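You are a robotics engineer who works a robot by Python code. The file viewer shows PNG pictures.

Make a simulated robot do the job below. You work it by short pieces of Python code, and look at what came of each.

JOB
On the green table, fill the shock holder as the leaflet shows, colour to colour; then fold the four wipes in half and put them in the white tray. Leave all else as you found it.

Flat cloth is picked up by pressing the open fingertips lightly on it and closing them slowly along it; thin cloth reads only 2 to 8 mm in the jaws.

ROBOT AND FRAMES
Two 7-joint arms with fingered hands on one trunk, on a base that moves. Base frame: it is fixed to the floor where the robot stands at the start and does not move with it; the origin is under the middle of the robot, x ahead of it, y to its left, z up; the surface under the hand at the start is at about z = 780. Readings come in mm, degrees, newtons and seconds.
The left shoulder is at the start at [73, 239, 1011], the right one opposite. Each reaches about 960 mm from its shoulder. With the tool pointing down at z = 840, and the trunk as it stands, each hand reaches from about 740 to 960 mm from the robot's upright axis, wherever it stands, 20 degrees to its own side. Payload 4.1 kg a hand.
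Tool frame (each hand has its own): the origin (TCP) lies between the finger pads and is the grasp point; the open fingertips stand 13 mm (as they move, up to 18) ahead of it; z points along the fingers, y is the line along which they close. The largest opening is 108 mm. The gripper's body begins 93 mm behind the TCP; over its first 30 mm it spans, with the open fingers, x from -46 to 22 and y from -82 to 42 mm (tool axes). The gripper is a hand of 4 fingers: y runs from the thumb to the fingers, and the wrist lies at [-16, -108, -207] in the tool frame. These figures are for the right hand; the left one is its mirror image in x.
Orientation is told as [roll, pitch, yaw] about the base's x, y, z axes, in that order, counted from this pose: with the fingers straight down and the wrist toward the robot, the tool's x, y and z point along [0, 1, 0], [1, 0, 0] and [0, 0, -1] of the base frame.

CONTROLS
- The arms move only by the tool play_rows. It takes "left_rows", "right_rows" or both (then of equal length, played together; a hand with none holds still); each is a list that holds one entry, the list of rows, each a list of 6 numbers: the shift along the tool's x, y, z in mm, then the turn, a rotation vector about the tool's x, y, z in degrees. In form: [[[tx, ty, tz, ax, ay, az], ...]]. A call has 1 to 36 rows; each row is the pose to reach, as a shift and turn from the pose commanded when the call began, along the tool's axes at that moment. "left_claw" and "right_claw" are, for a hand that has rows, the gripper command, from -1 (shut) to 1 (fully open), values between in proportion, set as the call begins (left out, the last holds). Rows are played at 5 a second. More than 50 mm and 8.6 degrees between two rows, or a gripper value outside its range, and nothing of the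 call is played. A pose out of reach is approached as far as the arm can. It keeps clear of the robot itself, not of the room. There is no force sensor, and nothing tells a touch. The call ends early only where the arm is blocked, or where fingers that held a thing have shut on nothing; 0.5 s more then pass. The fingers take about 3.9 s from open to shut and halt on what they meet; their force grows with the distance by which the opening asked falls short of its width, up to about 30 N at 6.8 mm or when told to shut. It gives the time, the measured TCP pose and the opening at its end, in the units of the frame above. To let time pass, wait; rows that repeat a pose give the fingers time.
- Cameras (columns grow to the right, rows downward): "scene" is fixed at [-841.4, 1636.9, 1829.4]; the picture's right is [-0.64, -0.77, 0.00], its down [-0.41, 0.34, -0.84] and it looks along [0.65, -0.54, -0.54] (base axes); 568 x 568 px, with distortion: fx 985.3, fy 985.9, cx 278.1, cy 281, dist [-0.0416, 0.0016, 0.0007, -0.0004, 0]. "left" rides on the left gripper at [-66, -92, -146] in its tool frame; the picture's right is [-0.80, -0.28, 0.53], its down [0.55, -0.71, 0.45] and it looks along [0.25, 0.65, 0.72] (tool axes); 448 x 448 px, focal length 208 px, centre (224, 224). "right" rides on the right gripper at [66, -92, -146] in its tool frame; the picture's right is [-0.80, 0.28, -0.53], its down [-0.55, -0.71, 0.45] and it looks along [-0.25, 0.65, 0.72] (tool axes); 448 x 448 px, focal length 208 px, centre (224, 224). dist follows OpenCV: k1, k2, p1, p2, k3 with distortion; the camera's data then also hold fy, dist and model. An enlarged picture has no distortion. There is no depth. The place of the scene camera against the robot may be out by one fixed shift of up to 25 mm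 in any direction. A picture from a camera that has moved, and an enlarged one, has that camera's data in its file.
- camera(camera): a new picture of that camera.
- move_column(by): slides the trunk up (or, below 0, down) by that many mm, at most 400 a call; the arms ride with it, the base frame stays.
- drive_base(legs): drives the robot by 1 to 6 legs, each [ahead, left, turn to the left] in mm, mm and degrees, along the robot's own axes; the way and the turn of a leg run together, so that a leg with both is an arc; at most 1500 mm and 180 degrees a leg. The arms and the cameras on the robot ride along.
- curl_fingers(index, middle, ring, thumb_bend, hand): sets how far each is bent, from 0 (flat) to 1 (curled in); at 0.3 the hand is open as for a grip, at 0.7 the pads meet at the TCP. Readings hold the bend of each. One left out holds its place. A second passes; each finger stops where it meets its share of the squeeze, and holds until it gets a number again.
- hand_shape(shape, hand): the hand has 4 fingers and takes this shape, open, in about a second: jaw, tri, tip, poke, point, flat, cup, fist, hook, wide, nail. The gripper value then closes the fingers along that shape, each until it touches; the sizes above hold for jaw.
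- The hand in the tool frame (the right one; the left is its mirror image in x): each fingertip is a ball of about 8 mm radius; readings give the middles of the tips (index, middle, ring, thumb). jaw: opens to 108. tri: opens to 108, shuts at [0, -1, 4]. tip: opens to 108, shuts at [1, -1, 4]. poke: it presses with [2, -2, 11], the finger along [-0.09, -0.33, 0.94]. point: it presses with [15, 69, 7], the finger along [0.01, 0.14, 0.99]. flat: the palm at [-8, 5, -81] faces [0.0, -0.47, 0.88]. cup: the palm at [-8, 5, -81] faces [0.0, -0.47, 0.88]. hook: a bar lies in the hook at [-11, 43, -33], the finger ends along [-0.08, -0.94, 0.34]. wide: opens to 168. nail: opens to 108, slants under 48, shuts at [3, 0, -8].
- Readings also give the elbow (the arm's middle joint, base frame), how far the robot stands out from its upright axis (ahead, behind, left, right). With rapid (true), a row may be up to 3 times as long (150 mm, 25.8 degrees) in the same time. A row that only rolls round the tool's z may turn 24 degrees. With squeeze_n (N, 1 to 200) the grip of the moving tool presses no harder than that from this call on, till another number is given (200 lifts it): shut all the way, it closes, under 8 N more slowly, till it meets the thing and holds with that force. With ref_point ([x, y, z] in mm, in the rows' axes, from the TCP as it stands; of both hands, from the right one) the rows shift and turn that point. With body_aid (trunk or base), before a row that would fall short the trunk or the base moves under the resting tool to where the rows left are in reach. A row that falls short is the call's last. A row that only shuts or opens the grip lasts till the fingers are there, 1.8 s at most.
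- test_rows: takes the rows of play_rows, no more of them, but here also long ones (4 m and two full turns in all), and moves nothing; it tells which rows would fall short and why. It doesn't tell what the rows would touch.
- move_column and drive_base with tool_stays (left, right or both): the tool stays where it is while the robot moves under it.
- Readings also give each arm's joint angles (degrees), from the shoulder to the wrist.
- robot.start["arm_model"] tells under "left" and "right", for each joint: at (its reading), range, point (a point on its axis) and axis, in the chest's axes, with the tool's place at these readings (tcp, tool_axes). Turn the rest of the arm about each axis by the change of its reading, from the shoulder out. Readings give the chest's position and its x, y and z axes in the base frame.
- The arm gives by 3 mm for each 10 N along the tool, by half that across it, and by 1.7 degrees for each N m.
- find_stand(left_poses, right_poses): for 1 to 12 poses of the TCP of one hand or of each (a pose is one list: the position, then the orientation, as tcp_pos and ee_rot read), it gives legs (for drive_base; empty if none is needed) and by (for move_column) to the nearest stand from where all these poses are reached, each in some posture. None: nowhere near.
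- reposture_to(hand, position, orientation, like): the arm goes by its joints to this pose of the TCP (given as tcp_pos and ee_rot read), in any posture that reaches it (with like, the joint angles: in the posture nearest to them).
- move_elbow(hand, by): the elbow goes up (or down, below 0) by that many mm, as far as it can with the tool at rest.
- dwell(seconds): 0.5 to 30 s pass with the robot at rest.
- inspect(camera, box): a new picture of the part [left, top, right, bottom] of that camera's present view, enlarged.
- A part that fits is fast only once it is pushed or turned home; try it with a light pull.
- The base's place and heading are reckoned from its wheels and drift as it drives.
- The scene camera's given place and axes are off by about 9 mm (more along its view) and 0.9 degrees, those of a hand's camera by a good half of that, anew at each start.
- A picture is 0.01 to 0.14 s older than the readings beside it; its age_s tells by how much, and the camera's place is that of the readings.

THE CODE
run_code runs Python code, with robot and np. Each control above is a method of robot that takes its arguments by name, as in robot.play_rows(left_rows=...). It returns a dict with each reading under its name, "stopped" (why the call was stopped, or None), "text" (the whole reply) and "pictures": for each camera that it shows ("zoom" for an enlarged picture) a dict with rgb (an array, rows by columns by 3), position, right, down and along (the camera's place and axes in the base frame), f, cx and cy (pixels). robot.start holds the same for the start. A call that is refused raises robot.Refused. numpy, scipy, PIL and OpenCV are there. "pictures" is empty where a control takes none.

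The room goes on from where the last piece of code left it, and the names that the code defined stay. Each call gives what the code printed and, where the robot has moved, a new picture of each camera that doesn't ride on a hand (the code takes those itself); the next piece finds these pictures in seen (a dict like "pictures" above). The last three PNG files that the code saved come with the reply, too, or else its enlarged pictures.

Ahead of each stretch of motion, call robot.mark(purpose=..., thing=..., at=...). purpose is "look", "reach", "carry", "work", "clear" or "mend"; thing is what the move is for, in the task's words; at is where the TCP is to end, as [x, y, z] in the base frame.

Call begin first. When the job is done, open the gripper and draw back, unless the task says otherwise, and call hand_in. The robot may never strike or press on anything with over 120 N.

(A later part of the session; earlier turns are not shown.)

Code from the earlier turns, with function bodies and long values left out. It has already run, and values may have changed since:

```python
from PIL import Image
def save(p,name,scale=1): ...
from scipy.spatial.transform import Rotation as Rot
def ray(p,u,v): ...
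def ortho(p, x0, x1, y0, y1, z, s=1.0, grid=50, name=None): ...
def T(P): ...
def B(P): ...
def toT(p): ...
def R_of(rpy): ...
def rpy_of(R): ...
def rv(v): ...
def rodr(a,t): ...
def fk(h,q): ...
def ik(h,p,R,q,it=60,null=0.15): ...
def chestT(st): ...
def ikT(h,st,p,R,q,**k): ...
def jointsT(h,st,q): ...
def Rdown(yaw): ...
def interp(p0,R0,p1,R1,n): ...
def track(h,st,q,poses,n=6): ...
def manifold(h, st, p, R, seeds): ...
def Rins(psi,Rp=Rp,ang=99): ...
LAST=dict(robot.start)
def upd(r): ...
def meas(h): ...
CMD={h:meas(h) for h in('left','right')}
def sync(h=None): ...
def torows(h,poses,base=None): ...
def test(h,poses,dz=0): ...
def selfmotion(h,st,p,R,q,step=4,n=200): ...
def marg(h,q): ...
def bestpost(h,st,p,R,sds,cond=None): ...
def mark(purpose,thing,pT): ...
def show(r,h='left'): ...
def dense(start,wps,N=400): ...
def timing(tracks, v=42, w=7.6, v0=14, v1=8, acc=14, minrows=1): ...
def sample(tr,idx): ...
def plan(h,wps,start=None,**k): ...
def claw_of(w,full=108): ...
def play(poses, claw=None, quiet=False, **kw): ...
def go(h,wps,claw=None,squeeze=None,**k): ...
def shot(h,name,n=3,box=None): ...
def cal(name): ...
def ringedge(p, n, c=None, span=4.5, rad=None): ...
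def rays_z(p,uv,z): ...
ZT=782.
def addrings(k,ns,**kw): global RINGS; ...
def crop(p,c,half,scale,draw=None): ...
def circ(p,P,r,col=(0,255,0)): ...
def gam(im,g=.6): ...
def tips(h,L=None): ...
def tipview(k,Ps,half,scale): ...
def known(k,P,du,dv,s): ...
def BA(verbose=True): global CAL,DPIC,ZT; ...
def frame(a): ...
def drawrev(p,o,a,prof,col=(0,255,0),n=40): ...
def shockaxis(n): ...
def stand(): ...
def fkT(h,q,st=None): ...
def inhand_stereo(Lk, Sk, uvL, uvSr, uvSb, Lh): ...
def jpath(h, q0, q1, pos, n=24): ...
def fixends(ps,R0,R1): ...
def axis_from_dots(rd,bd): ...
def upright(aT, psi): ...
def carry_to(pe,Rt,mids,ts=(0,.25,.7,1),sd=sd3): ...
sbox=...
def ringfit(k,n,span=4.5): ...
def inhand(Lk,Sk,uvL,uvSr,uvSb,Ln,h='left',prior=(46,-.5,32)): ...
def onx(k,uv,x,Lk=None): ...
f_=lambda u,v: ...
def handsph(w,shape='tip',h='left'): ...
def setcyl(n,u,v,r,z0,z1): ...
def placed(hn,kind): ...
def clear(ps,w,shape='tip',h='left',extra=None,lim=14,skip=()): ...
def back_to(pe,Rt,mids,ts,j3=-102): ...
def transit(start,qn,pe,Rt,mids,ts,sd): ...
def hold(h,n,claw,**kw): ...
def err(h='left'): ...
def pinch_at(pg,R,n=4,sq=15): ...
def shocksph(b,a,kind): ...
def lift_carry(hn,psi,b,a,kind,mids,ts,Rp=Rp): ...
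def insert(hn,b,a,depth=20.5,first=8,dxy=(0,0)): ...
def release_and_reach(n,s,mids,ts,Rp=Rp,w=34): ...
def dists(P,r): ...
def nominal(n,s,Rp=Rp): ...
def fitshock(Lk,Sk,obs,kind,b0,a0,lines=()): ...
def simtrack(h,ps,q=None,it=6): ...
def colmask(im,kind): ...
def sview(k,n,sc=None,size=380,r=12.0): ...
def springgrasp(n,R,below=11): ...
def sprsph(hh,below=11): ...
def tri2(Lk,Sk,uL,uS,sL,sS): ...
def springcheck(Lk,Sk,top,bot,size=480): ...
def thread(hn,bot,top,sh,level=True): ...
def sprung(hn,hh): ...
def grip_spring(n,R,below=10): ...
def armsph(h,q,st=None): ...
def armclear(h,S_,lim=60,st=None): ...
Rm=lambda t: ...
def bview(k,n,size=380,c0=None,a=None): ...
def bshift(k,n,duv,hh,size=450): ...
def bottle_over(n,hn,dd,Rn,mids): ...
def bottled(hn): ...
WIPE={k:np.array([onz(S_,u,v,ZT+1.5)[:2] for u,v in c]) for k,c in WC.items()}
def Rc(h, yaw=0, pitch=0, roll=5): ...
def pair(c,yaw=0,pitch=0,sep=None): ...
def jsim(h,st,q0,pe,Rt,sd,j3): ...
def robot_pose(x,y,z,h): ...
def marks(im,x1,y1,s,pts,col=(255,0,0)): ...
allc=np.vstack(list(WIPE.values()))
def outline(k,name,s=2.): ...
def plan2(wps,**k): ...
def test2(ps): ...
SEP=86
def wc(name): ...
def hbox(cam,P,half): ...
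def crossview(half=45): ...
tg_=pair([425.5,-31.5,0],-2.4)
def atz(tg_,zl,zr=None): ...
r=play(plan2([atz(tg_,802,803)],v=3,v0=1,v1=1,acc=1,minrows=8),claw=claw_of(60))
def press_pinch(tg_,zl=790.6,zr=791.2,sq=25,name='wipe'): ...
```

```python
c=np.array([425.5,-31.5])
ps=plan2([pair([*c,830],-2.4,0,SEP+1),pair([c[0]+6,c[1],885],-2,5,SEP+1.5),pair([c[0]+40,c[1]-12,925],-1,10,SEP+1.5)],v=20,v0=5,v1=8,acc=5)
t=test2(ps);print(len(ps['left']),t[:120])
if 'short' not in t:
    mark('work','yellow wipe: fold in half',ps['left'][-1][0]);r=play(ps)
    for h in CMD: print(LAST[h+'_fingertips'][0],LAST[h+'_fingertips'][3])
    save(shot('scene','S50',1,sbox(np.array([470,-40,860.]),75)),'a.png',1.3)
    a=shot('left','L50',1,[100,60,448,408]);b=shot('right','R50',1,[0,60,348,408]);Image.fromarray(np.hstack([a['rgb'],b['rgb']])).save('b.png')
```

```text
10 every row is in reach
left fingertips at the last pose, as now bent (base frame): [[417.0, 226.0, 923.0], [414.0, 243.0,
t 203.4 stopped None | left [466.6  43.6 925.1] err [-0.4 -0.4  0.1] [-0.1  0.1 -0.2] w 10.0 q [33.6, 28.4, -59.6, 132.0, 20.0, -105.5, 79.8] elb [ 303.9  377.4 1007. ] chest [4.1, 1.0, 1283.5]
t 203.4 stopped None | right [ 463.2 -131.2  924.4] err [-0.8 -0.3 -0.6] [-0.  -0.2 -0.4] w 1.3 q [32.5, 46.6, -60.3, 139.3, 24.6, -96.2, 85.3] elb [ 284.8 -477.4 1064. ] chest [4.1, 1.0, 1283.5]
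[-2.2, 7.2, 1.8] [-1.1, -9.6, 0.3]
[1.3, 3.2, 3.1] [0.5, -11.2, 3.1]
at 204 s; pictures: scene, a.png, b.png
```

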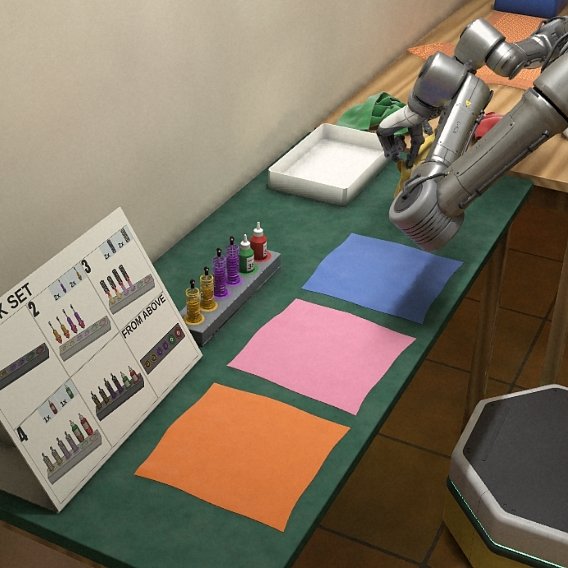

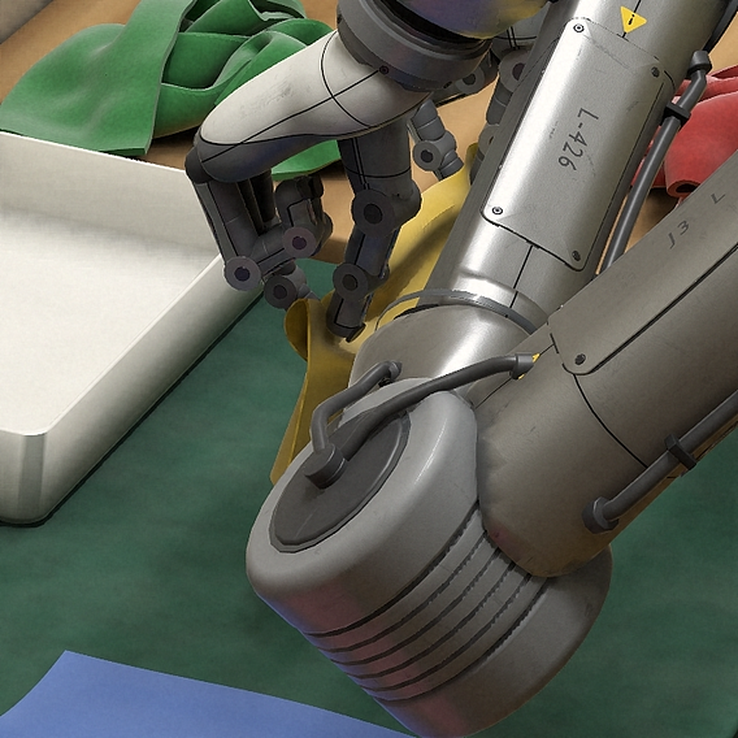

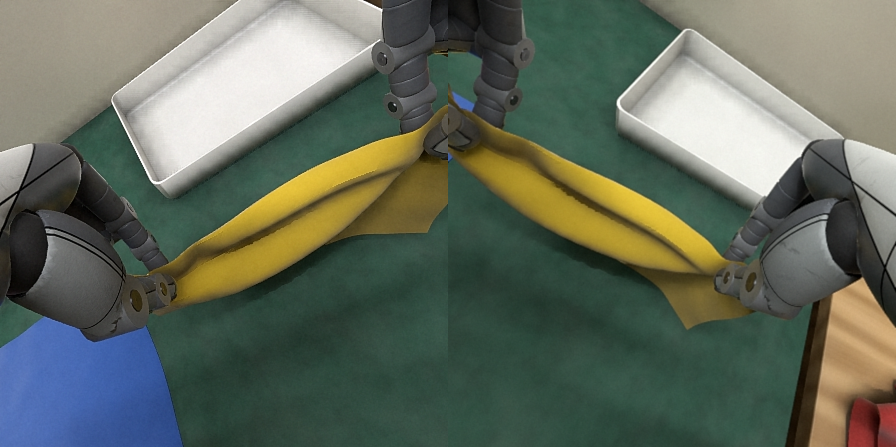

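```python
for k,uv in(('L50',(428,232)),('R50',(688-448,328))):
    o,d=ray(cal(k),*uv);print([ (o+d*(z-o[2])/d[2]).round().tolist() for z in(800,815)])
TV=-116.5
def lay_wps(n,dv=0,du=0):
    s=SEP+1.5;z=802+3.5*n
    return [pair([560+du,TV+dv+8,912],0,12,s),pair([635+du,TV+dv,878],0,14,s),pair([700+du,TV+dv,max(836,z+28)],0,15,s),pair([735+du,TV+dv,z],0,15,s)]
ps=plan2(lay_wps(0),v=22,v0=8,v1=4,acc=4)
for h in ps: print(clear(ps[h],14,'tip',h,lim=25),simtrack(h,ps[h])[-1].round())
t=test2(ps);print(len(ps['left']),t[:120])
if 'short' not in t:
    mark('carry','yellow wipe',ps['left'][-1][0]);r=play(ps)
    save(shot('scene','S51',1,sbox(np.array([690,-116,830.]),72)),'a.png',1.3)
    a=shot('left','L51',1,[100,100,448,448]);b=shot('right','R51',1,[0,100,348,448]);Image.fromarray(np.hstack([a['rgb'],b['rgb']])).save('b.png')
```

```text
[[425.0, -150.0, 800.0], [424.0, -142.0, 815.0]]
[[426.0, -149.0, 800.0], [425.0, -145.0, 815.0]]
{'table': (4.8, 17, [-1, 14, 4]), 'trayL': (20.2, 17, [30, 20, -39]), 'trayB': (13.4, 17, [-7, 28, -40])} [ 57.   6. -59.  51.  37. -64.  57.   0.]
{'table': (4.8, 17, [1, 14, 4]), 'trayR': (20.2, 17, [-30, 20, -39]), 'trayB': (13.4, 17, [7, 28, -40])} [ 48.  34. -58.  71.  47. -60.  49.   0.]
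18 every row is in reach
left fingertips at the last pose, as now bent (base frame): [[693.0, 265.0, 798.0], [694.0, 284.0,
t 208.3 stopped None | left [734.6 -30.1 801.3] err [-0.4 -1.1 -0.7] [-0.2  0.2 -0. ] w 10.0 q [56.0, 6.3, -57.4, 52.9, 35.4, -65.1, 57.1] elb [ 403.6  202.4 1078. ] chest [6.3, 1.3, 1283.1]
t 208.3 stopped None | right [ 735.1 -205.4  802. ] err [ 0.1 -1.4 -0. ] [-0.1 -0.1 -0.4] w 1.2 q [47.7, 34.5, -57.3, 72.9, 45.9, -61.4, 49.5] elb [ 376.3 -389.5 1089. ] chest [6.3, 1.3, 1283.1]
at 208 s; pictures: scene, a.png, b.png
```

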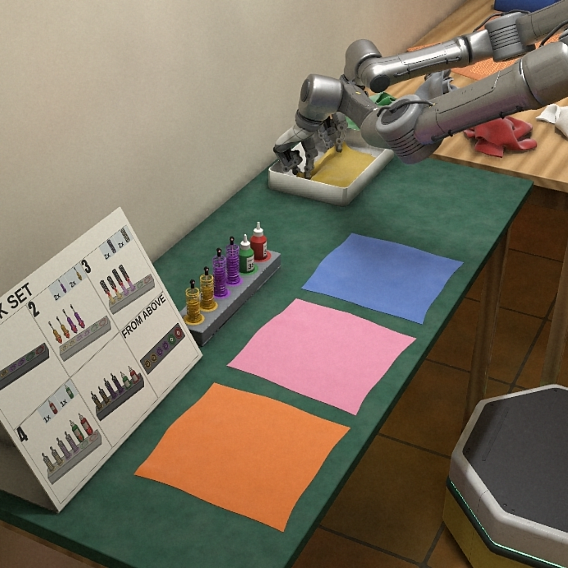

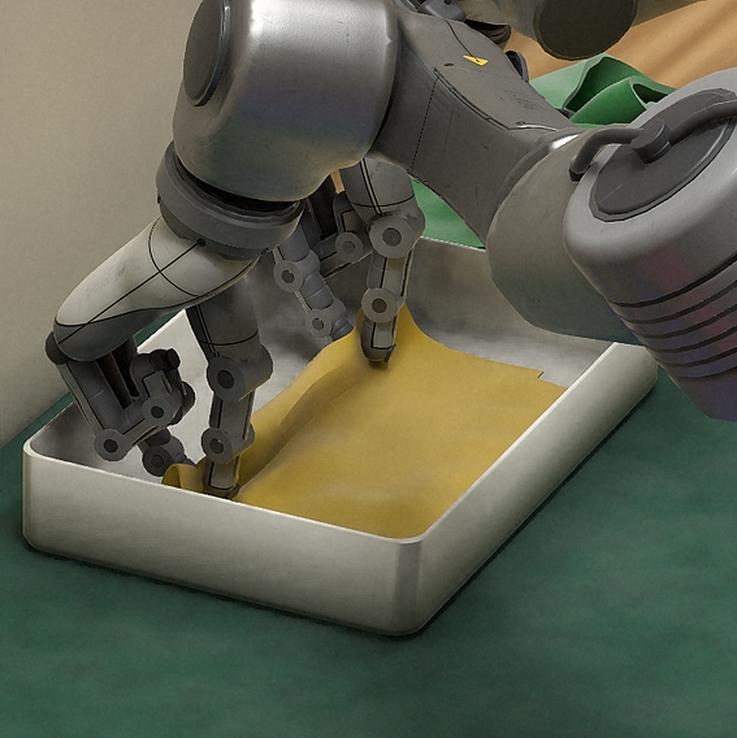

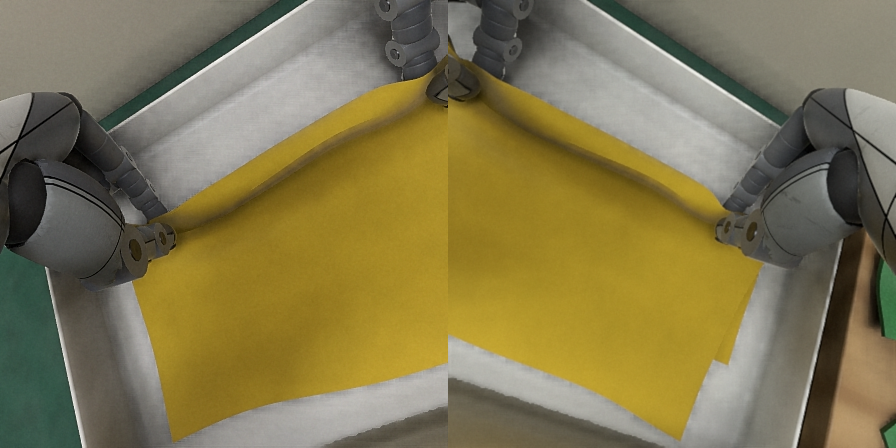

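```python
shot('left','L52',3,[130,130,448,448]);shot('right','R52',3,[0,130,318,448])
Image.fromarray(np.hstack([ortho(cal(k),590,800,-280,45,ZT+5,2.3,25) for k in('L52','R52')])).save('a.png')
```

```text
at 208 s; pictures: a.png
```

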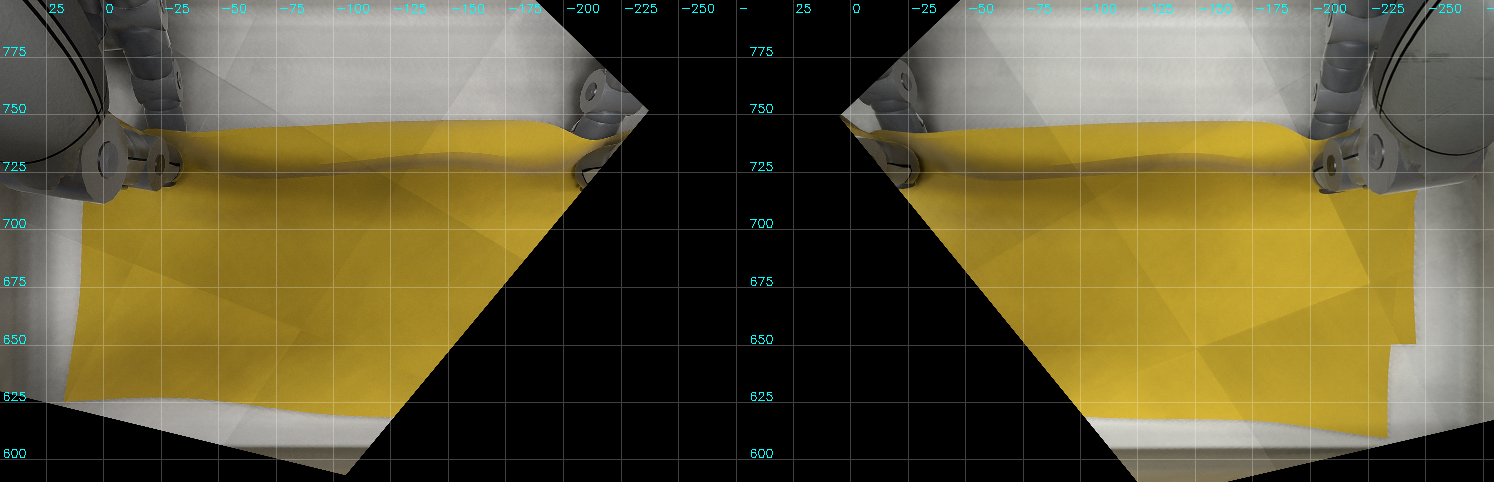

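```python
mark('clear','yellow wipe',pair([720,TV,840],0,10)['left'][0])
r=play({h:[CMD[h]]*2 for h in CMD},claw=claw_of(18),quiet=True)
ps=plan2([pair([742,TV,820],0,15,SEP+1.5),pair([715,TV,845],0,8,SEP+1.5)],v=14,v0=6,v1=5,acc=4)
r=play(ps)
def trayview(z=5,name='a.png',s=2.2):
    shot('left','Lt',3,[130,130,448,448]);shot('right','Rt',3,[0,130,318,448])
    Image.fromarray(np.hstack([ortho(cal(k),590,800,-280,45,ZT+z,s,25) for k in('Lt','Rt')])).save(name)
trayview()
save(shot('scene','S53',1,sbox(np.array([700,-116,815.]),66)),'b.png',1.2)
```

```text
t 211.9 stopped None | left [714.4 -29.8 844.2] err [-0.6 -0.8 -0.8] [-0.1  0.1  0.1] w 17.0 q [51.9, 12.8, -58.6, 72.7, 26.3, -71.8, 66.4] elb [ 394.1  251.1 1062. ] chest [6.1, 1.2, 1281.9]
t 211.9 stopped None | right [ 714.9 -205.2  845.1] err [-0.1 -1.2  0.1] [ 0.2 -0.2 -0.3] w 16.4 q [43.8, 41.0, -56.0, 88.8, 37.4, -63.1, 58.3] elb [ 350.5 -433.9 1090. ] chest [6.1, 1.2, 1281.9]
at 212 s; pictures: scene, a.png, b.png
```

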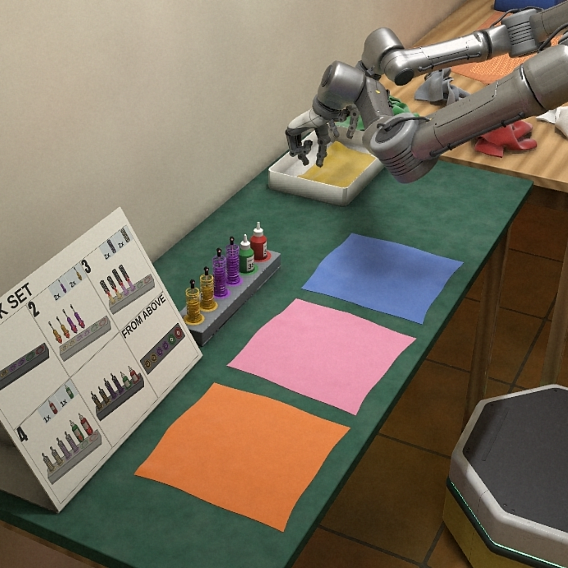

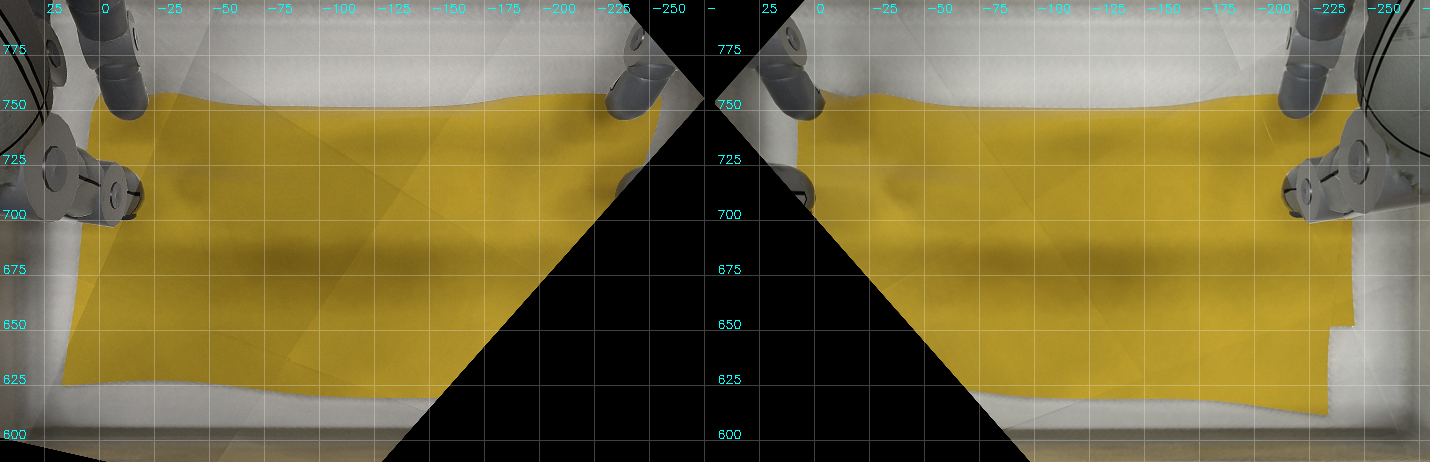

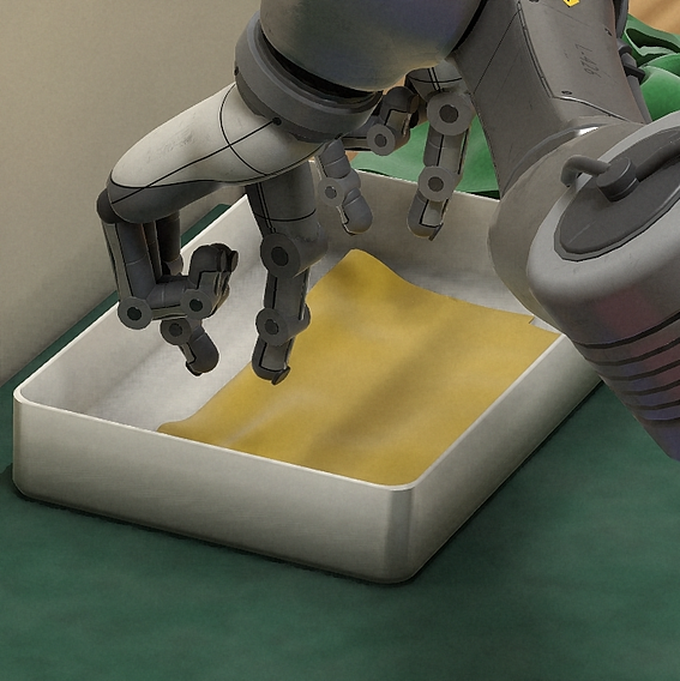

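```python
Rr=Rc('right',0,8);p1=np.array([682.,-207,801.])
mark('mend','yellow wipe: even the fold',p1+[36,0,0])
r=go('right',[(p1+[2,0,12]-err('right'),Rr),(p1-err('right'),Rr)],v=12,v0=6,v1=2.5,acc=3);print(tips('right')[[0,3]])
```

```text
t 213.7 stopped None | right [ 681.9 -206.7  801.8] err [-0.2 -0.9  0.9] [ 0.2 -0.3 -0.2] w 16.6 q [38.2, 40.8, -56.7, 90.7, 31.9, -60.7, 60.6] elb [ 324.  -439.8 1064. ] chest [5.8, 1.1, 1281.9]
[[ 697.8 -206.4  794.9]
 [ 663.5 -207.2  800.5]]
at 214 s; pictures: scene
```

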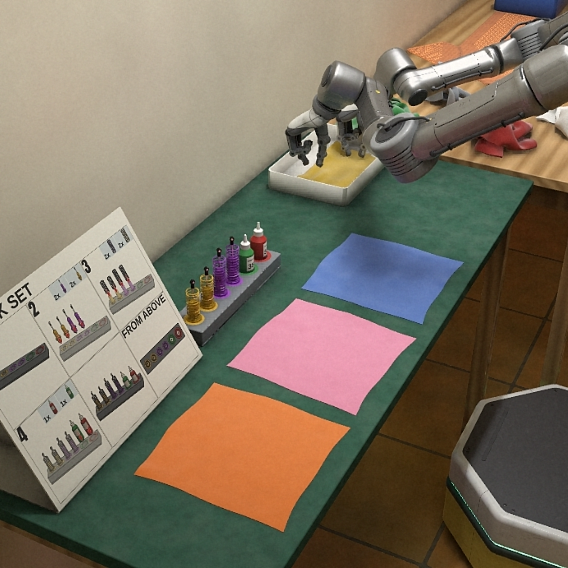

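```python
pc=CMD['right'][0]
r=go('right',[(pc+[36,-2,-.6],Rr)],v=6,v0=4,v1=3,acc=2)
trayview()
```

```text
t 215.3 stopped None | right [ 717.6 -209.2  801.3] err [-0.5 -1.4  1. ] [ 0.2 -0.2 -0.3] w 17.0 q [42.4, 38.5, -57.9, 82.4, 35.6, -57.5, 57.3] elb [ 347.5 -420.6 1074. ] chest [5.6, 1.1, 1282.8]
at 215 s; pictures: scene, a.png
```

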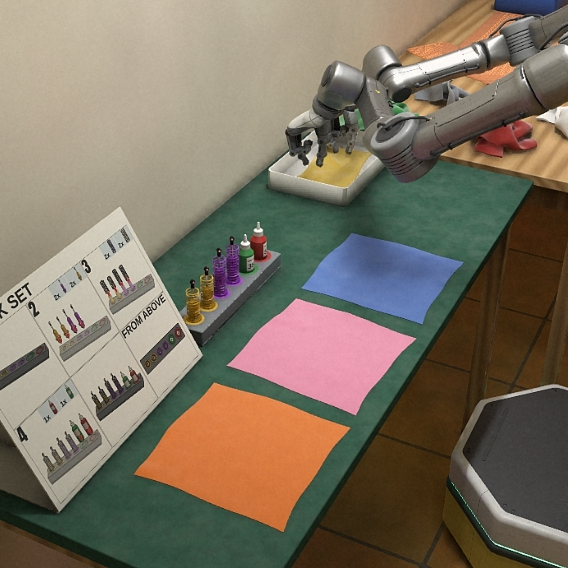

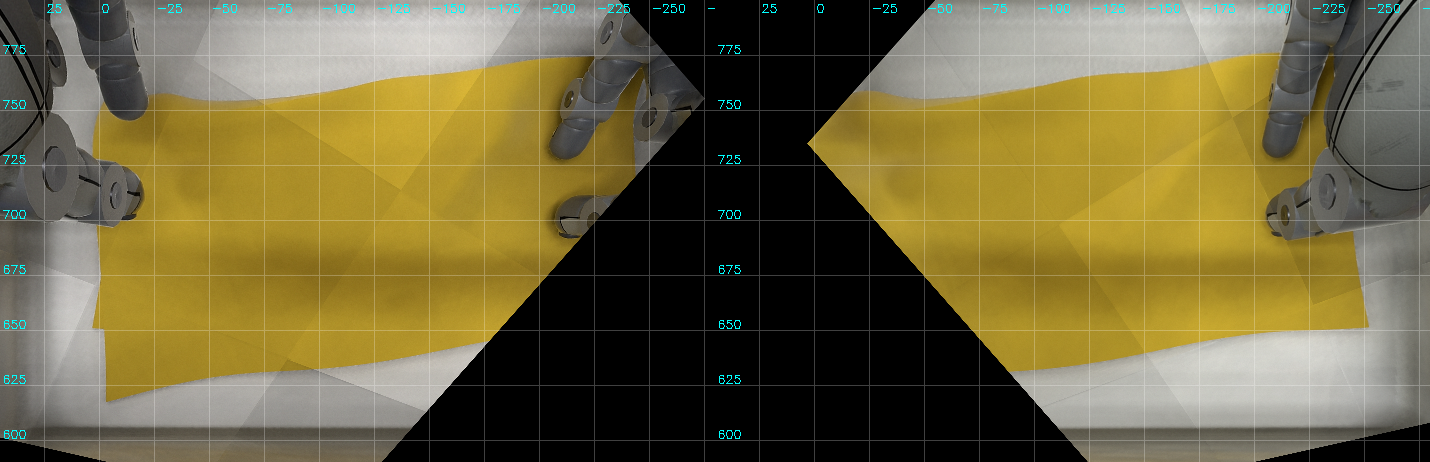

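```python
Rl=Rc('left',0,8);p1=np.array([685.,-32,799.8])
mark('mend','yellow wipe: even the fold',p1+[29,-8,0])
r=go('left',[(p1+[2,0,12]-err('left'),Rl),(p1-err('left'),Rl)],v=12,v0=6,v1=2.5,acc=3);print(tips('left')[[0,3]])
e_=err('left')[2]+.8;dz=-max(0,1.2-e_)
tg_={'left':(CMD['left'][0]+[29,-7,dz],Rl),'right':(CMD['right'][0]+[3,-7,0],Rr)}
r=play(plan2([tg_],v=6,v0=4,v1=3,acc=2))
trayview()
```

```text
t 217.2 stopped None | left [685.3 -33.  801.1] err [-0.4 -1.7  0.5] [-0.1 -0.   0.1] w 17.0 q [47.1, 11.9, -60.7, 73.3, 21.6, -69.6, 68.8] elb [ 371.7  252.1 1036. ] chest [5.1, 0.9, 1282.8]
[[701.8 -33.4 795.3]
 [666.7 -32.2 799.2]]
t 218.9 stopped None | left [714.5 -39.4 800.9] err [-0.1 -1.2  0.3] [-0.1 -0.   0.1] w 16.4 q [50.6, 9.1, -60.1, 64.6, 24.1, -65.7, 66.1] elb [ 385.5  228.7 1050. ] chest [5.3, 1.0, 1282.7]
t 218.9 stopped None | right [ 720.3 -215.5  801.2] err [-0.8 -0.7  0.9] [ 0.3 -0.3 -0.2] w 19.7 q [42.5, 38.8, -57.7, 81.7, 36.3, -56.8, 56.4] elb [ 346.7 -422.5 1076. ] chest [5.3, 1.0, 1282.7]
at 219 s; pictures: scene, a.png
```

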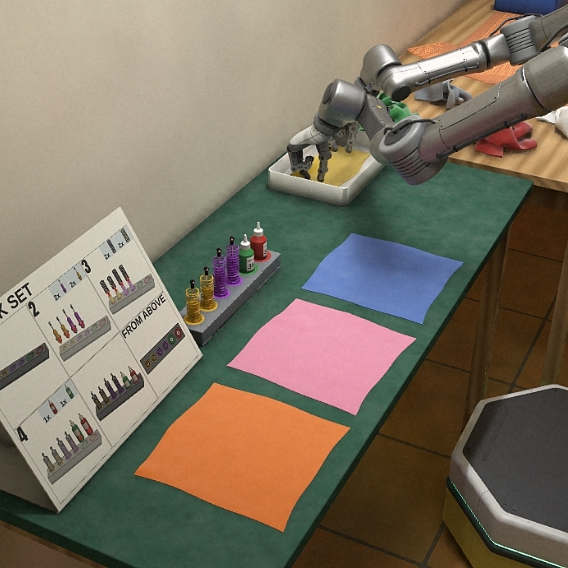

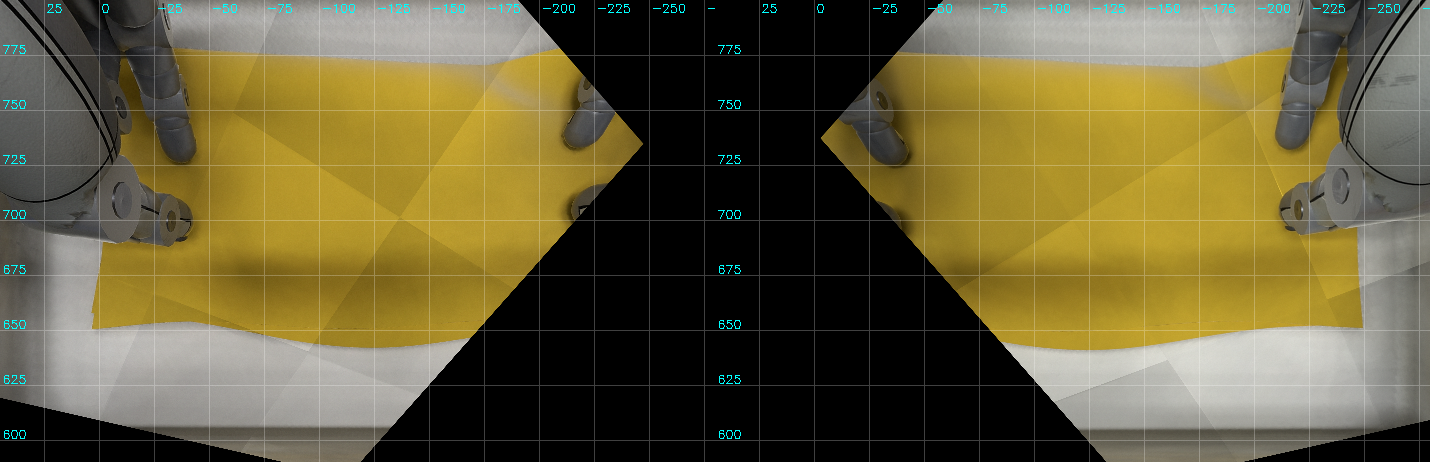

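```python
c,yaw=wc('blue');c=c+[-4,0]
p_l,p_r=CMD['left'][0],CMD['right'][0]
ps=plan2([{'left':(p_l+[-4,2,35],Rl),'right':(p_r+[-4,2,35],Rr)},pair([660,-95,880],0,7),pair([500,130,880],0,2),pair([c[0]+6,c[1]-12,835],yaw,-1),pair([*c,806],yaw,-1)],v=38,v0=7,v1=4,acc=7)
ext={h:p+[pair([*c,790],yaw,-1)[h]] for h,p in ps.items()};t=test2(ext);print(len(ps['left']),t[:200])
for h in ps: S_=simtrack(h,ext[h]);print(clear(ps[h][1:],60,'tip',h,lim=25),S_[-1].round(),S_[:,3].max().round(),S_[:,5].min().round())
if 'short' not in t:
    mark('reach','blue wipe',pair([*c,791],yaw)['left'][0]);r=play(ps,claw=claw_of(60))
    for h in CMD: print(tips(h)[[0,3]])
```

```text
20 every row is in reach
left fingertips at the last pose, as now bent (base frame): [[259.0, 487.0, 785.0], [234.0, 491.0, 839.0], [223.0, 507.0, 846.0], [227.0, 474.0, 785.0]]
right fingertips at the l
{'table': (11.6, 18, [1, -38, 3])} [-10.  63. -41. 124.   1. -46.  70.   0.] 134.0 -85.0
{'trayB': (24.9, 0, [1, 41, -15]), 'table': (11.6, 18, [-1, -38, 3])} [ 35.   2. -88.  96.  -4. -94. 100.   0.] 117.0 -101.0
t 223.9 stopped None | left [414.7 344.  804.4] err [ 0.  -0.6 -1.6] [ 0.   0.4 -0.2] w 58.2 q [-8.2, 65.1, -42.1, 126.6, 1.9, -48.3, 71.3] elb [  47.3  577.7 1103. ] chest [1.5, 3.6, 1283.2]
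t 223.9 stopped None | right [415.5 173.9 805. ] err [ 0.6  1.3 -1. ] [-0.1 -0.1 -0.2] w 58.4 q [35.2, 1.8, -86.1, 98.3, -4.8, -96.2, 98.5] elb [ 294.  -196.9  968. ] chest [1.5, 3.6, 1283.2]
[[452.5 343.4 800.9]
 [376.5 347.5 800.6]]
[[453.  174.7 801.1]
 [377.2 171.3 800.6]]
at 224 s; pictures: scene
```

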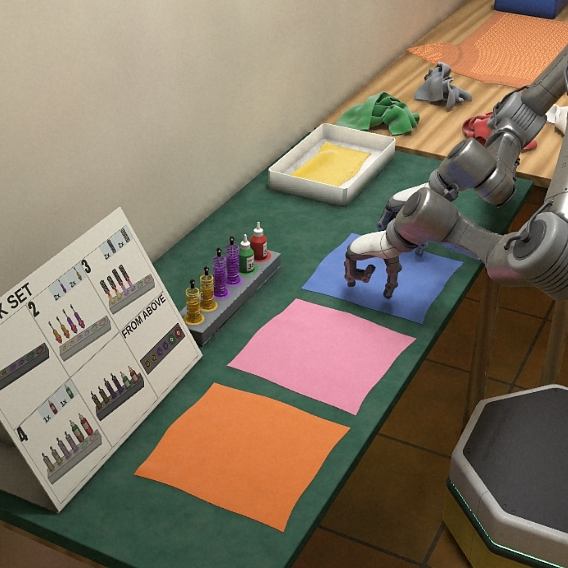

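```python
tg_=pair([*c,0],yaw,-1)
press_pinch(tg_,name='blue wipe')
def wipeview(name,s=2.0):
    c0=WIPE[name].mean(0);shot('left','Lw',2);shot('right','Rw',2)
    ims=[marks(ortho(cal(k),270,570,c0[1]-160,c0[1]+160,ZT+1.5,s,25),570,c0[1]+160,s,WIPE[name]) for k in('Lw','Rw')]
    Image.fromarray(np.hstack(ims)).save('a.png')
wipeview('blue')
```

```text
t 225.2 stopped None | left [415.2 344.4 793.7] err [ 0.6 -0.8  1.5] [-0.1  0.3 -0.2] w 58.8 q [-8.1, 64.3, -42.8, 124.7, 1.0, -46.9, 71.6] elb [  47.5  575.5 1097. ] chest [1.0, 2.7, 1282.7]
t 225.2 stopped None | right [415.1 172.5 794. ] err [0.7 1.3 1.8] [ 0.1  0.2 -0.1] w 58.1 q [34.7, 2.1, -86.4, 97.1, -5.0, -94.5, 98.9] elb [ 290.9 -198.9  965. ] chest [1.0, 2.7, 1282.7]
left [790.3 789.8]
right [789.9 790.7]
STOPPED time: 227.8
left_tcp_pos: [244.3, 481.0, 792.6]
left_ee_rot: [-5.3, -1.0, 23.3]
left_grip_width: 15.5
left_shape: tip
left_bend: [0.74, 0.97, 0.99, 0.59]
left_fingertips: [[-4.8, -4.7, -0.8], [8.8, -3.9, -57.2], [26.9, -7.4, -65.6], [-0.2, -19.2, 1.4]]
left_joint angles: [-8.5, 64.1, -42.6, 124.6, 0.4, -46.4, 71.7]
left_elbow: [-187.0, 545.0, 1096.0]
right_tcp_pos: [312.8, 323.5, 794.4]
right_ee_rot: [5.0, -1.0, 23.3]
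right_grip_width: 16.2
right_shape: tip
right_bend: [0.7, 0.93, 0.95, 0.55]
right_fingertips: [[2.3, 5.4, 3.6], [-8.6, -3.9, -50.7], [-26.7, -7.5, -60.6], [-1.7, -29.3, 2.7]]
rig
left [415.2 344.4 792.6] w 15.5 [-4.8, -4.7, -0.8] [-0.2, -19.2, 1.4] [793.8 790.9]
right [415.6 172.7 794.4] w 16.2 [2.3, 5.4, 3.6] [-1.7, -29.3, 2.7] [791.1 791.1]
at 229 s; pictures: scene, a.png
```

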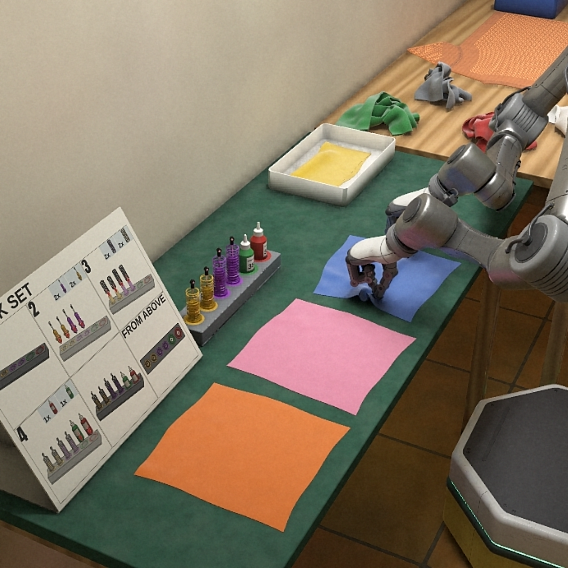

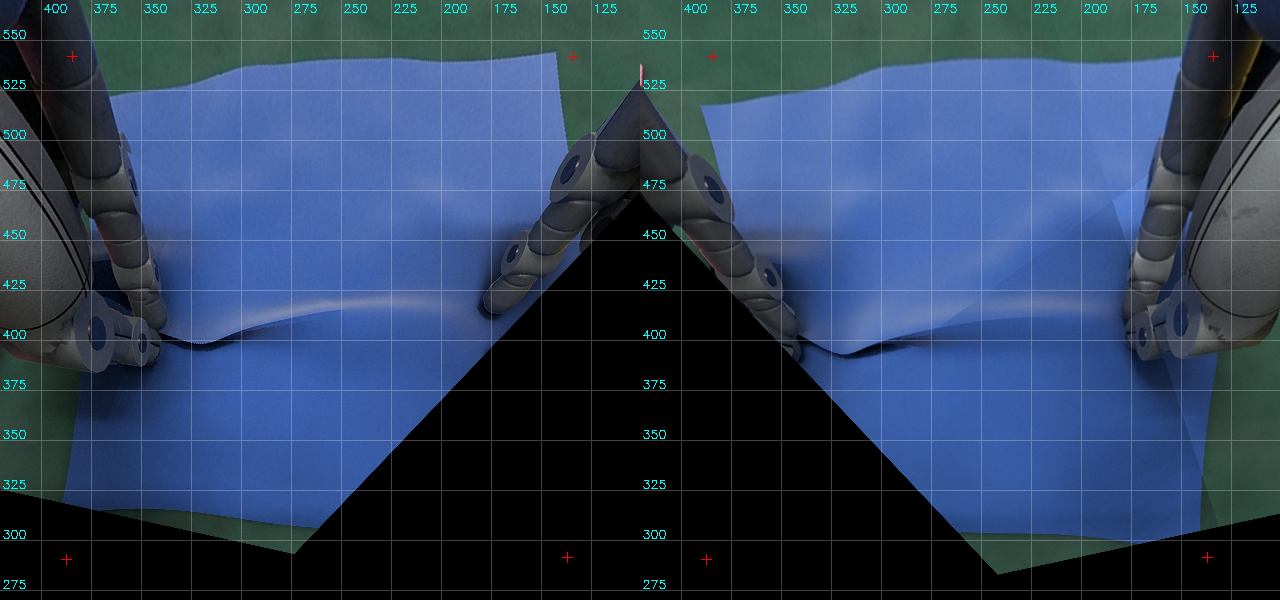

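```python
print(LAST['stopped']);sync()
Rr=Rc('right',yaw,.4);pr=np.array([419.,172.6,800])
mark('mend','blue wipe',pr-[0,0,9])
r=go('right',[(pr,Rr)],v=4,v0=3,v1=2,acc=2)
r=hold('right',2,claw_of(60));print(LAST['right_fingertips'],tips('right')[[0,3]])
def rerr(h): return np.degrees(Rot.from_matrix(meas(h)[1]@CMD[h][1].T).as_rotvec())
e0,a0=err('right'),rerr('right')
r=go('right',[(np.r_[pr[:2],790.4]-e0,Rr)],v=5,v0=4,v1=2.5,acc=2);print('load',err('right')-e0,(rerr('right')-a0).round(2).tolist(),tips('right')[[0,3],2])
show(r,'left');print(LAST['left_fingertips'])
```

```text
stopped in row 1 (right hand): the held thing left the tool; the commanded pose is now the measured one
t 230.8 stopped None | right [419.3 171.9 799.1] err [ 0.3 -0.7 -0.9] [ 0.2 -0.3 -0.1] w 0.0 q [35.0, 2.2, -85.1, 97.6, -3.7, -94.7, 97.9] elb [ 293.7 -200.1  967. ] chest [1.0, 2.3, 1282.6]
t 232.6 stopped None | right [419.2 171.8 798.9] err [ 0.2 -0.8 -1.1] [ 0.2 -0.3 -0.1] w 59.9 q [35.0, 2.2, -85.1, 97.6, -3.7, -94.7, 97.9] elb [ 293.7 -200.1  967. ] chest [1.0, 2.3, 1282.6]
[[-0.1, 37.4, 3.9], [-9.3, -4.7, -51.1], [-26.5, -8.0, -59.8], [-4.3, -38.3, 2.9]] [[456.6 172.1 794.9]
 [380.9 167.8 795.7]]
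t 233.7 stopped None | right [419.5 172.4 793.8] err [ 0.7 -1.   2.3] [ 0.3 -0.2 -0.1] w 61.7 q [34.7, 2.1, -85.3, 96.6, -3.9, -93.8, 98.0] elb [ 291.9 -199.3  966. ] chest [0.7, 1.6, 1282.8]
load [ 0.5 -0.2  3.4] [0.1, 0.1, -0.0] [789.8 790.6]
t 233.7 stopped None | left [414.1 343.1 794.5] err [-1.1 -1.3  1.9] [-0.1  0.  -0. ] w 0.0 q [-8.5, 64.2, -42.6, 124.8, 0.7, -46.5, 71.8] elb [  45.2  575.4 1097. ] chest [0.7, 1.6, 1282.8]
[[-4.7, -10.9, -1.0], [8.4, -2.4, -65.0], [26.9, -5.4, -70.7], [0.4, -18.5, 3.8]]
at 234 s; pictures: scene
```

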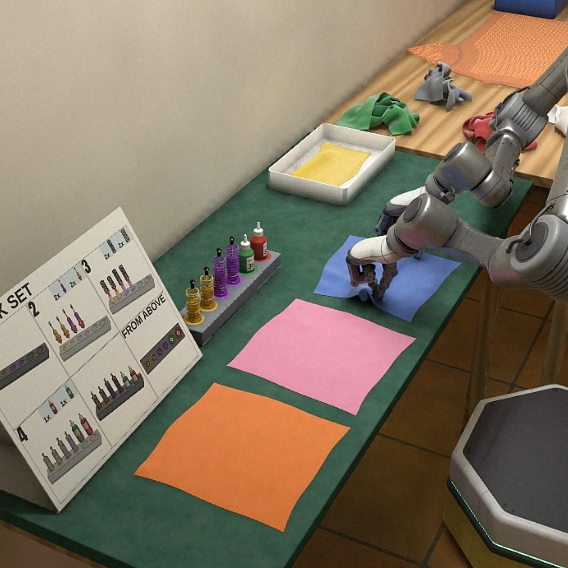

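```python
mark('work','blue wipe',CMD['right'][0])
r=hold('right',7,-1,squeeze_n=20)
if r['stopped']: sync()
for h in CMD: print(h,LAST[h+'_grip_width'],LAST[h+'_fingertips'][0],LAST[h+'_fingertips'][3])
crossview(60);Image.open('a.png').save('b.png');wipeview('blue',1.7)
```

```text
t 236.4 stopped None | right [419.2 172.1 791.7] err [ 0.4 -1.3  0.2] [ 0.2 -0.2 -0.1] w 15.8 q [34.6, 2.1, -85.4, 96.5, -4.0, -93.7, 98.0] elb [ 291.9 -199.2  965. ] chest [0.8, 2.1, 1282.6]
left 0.0 [-4.7, -10.9, -1.0] [0.4, -18.5, 3.8]
right 15.8 [4.1, 5.6, 1.3] [0.7, -8.0, 0.2]
at 236 s; pictures: scene, b.png, a.png
```

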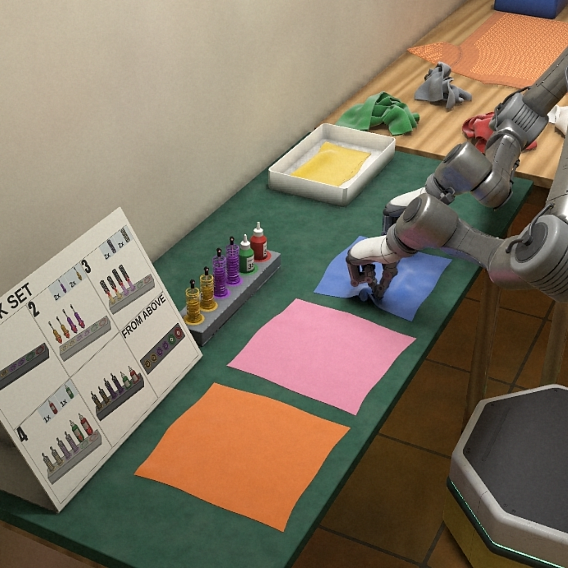

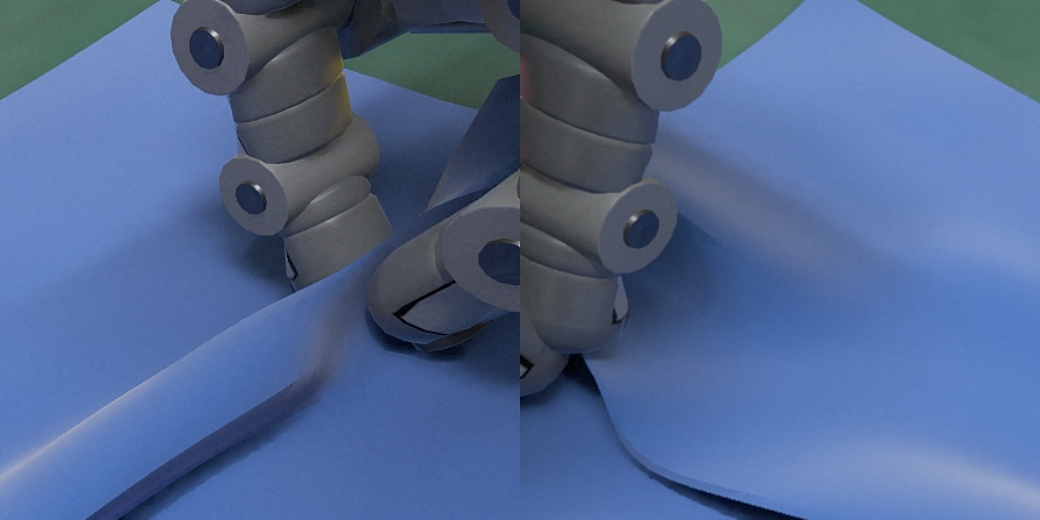

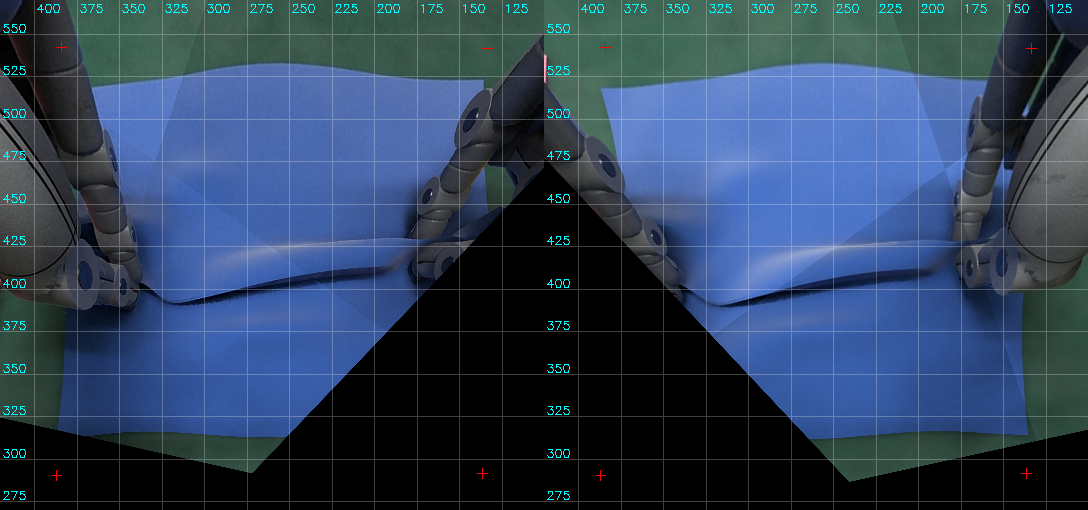

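```python
tg_={h:(CMD[h][0]+[0,0,16 if h=='left' else 15],CMD[h][1]) for h in CMD}
mark('work','blue wipe: fold in half',tg_['left'][0]+[40,0,110])
r=play(plan2([tg_],v=6,v0=4,v1=4,acc=2))
for h in CMD: print(h,LAST[h+'_grip_width'],LAST[h+'_fingertips'][0],LAST[h+'_fingertips'][3])
crossview(60);save(shot('scene','S56',1,sbox(meas('left')[0]+[0,10,-5],30)),'b.png',1.0)
```

```text
t 238.3 stopped None | left [413.8 344.5 807.8] err [-1.4  0.1 -0.8] [-0.  0.  0.] w 0.0 q [-8.7, 65.7, -41.8, 127.1, 1.5, -47.8, 72.0] elb [  45.   579.8 1106. ] chest [1.5, 3.5, 1282.6]
t 238.3 stopped None | right [419.2 173.1 805.5] err [ 0.5 -0.2 -1. ] [ 0.1 -0.2 -0.1] w 8.6 q [34.9, 1.9, -84.5, 98.4, -3.7, -95.7, 97.1] elb [ 293.6 -197.9  967. ] chest [1.5, 3.5, 1282.6]
left 0.0 [-3.6, -10.0, -0.6] [0.3, -17.2, 2.4]
right 8.6 [2.5, 5.2, 2.4] [0.2, -9.3, 1.6]
at 238 s; pictures: scene, a.png, b.png
```

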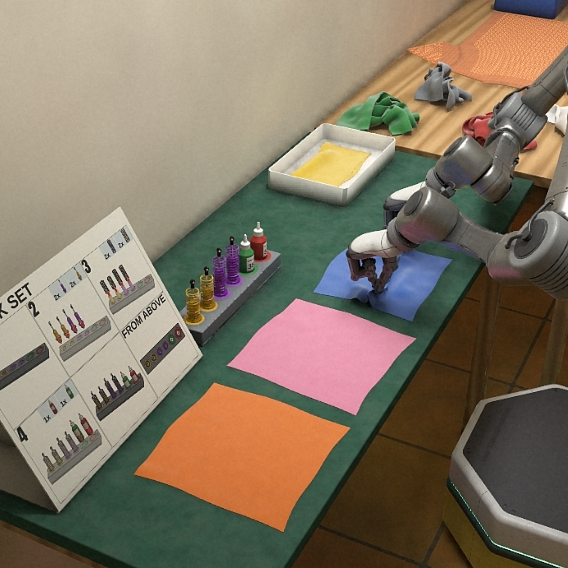

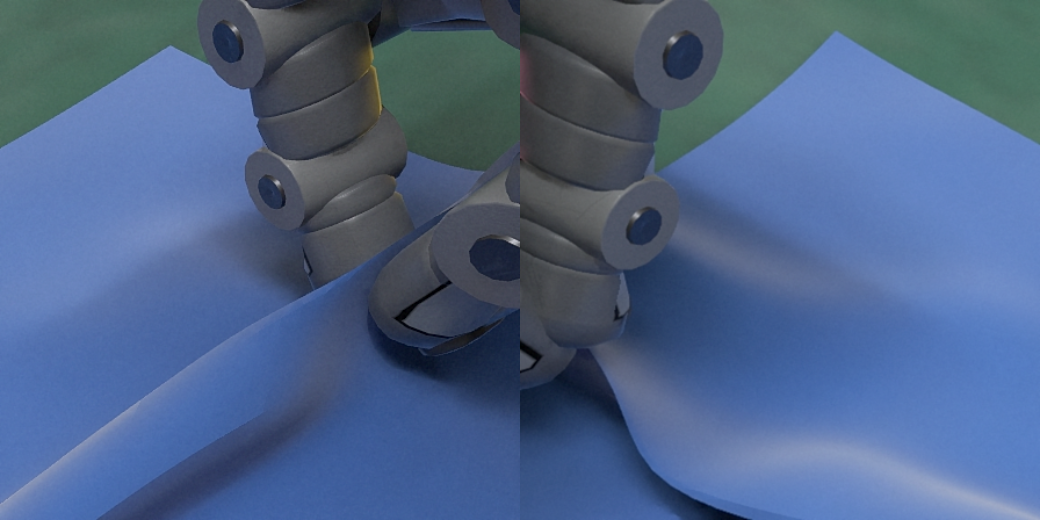

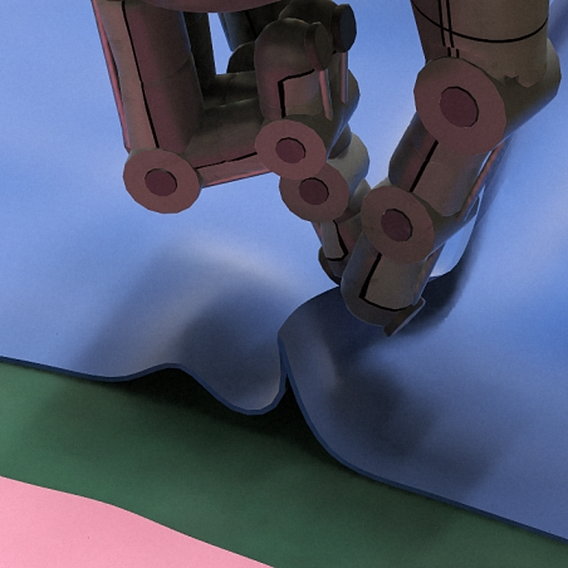

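```python
Rl=Rc('left',yaw,0);pl=np.array([421.,344.6,808])
mark('mend','blue wipe',pl-[0,0,17])
r=play(plan2([{'left':(pl,Rl),'right':CMD['right']}],v=4,v0=2,v1=2,acc=1,minrows=9),claw={'left':claw_of(60)},quiet=True)
e0,a0=err('left'),rerr('left');print(e0,LAST['left_fingertips'])
r=go('left',[(np.r_[pl[:2],790.4]-e0,Rl)],v=7,v0=5,v1=2.5,acc=2);print('load',err('left')-e0,(rerr('left')-a0).round(2).tolist(),tips('left')[[0,3],2])
mark('work','blue wipe',CMD['left'][0])
r=hold('left',7,-1,squeeze_n=20)
if r['stopped']: sync()
for h in CMD: print(h,LAST[h+'_grip_width'],LAST[h+'_fingertips'][0],LAST[h+'_fingertips'][3])
crossview(60);Image.open('a.png').save('b.png');wipeview('blue',1.7)
```

```text
[-1.6  0.6 -0.7] [[0.1, 36.8, 4.0], [10.0, -3.6, -50.7], [27.4, -8.1, -59.6], [4.2, -38.3, 3.9]]
t 242.0 stopped None | left [421.3 344.1 793.3] err [-1.3  0.1  2.2] [ 0.3  0.2 -0.2] w 60.8 q [-6.4, 64.1, -43.4, 124.5, 3.1, -48.3, 70.5] elb [  56.   575.1 1096. ] chest [1.3, 2.8, 1282.7]
load [ 0.3 -0.5  2.9] [0.0, 0.3, -0.0] [789.2 789.2]
t 245.4 stopped None | left [422.2 343.1 792.9] err [-0.4 -0.9  1.8] [-0.1  0.  -0.2] w 15.8 q [-6.4, 64.0, -43.2, 124.4, 3.1, -47.8, 70.6] elb [  55.6  574.1 1095. ] chest [1.5, 2.7, 1282.7]
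left 15.8 [-2.3, 2.6, 1.1] [-0.3, -14.2, 0.9]
right 8.6 [2.5, 5.2, 2.4] [0.2, -9.3, 1.6]
at 245 s; pictures: scene, b.png, a.png
```

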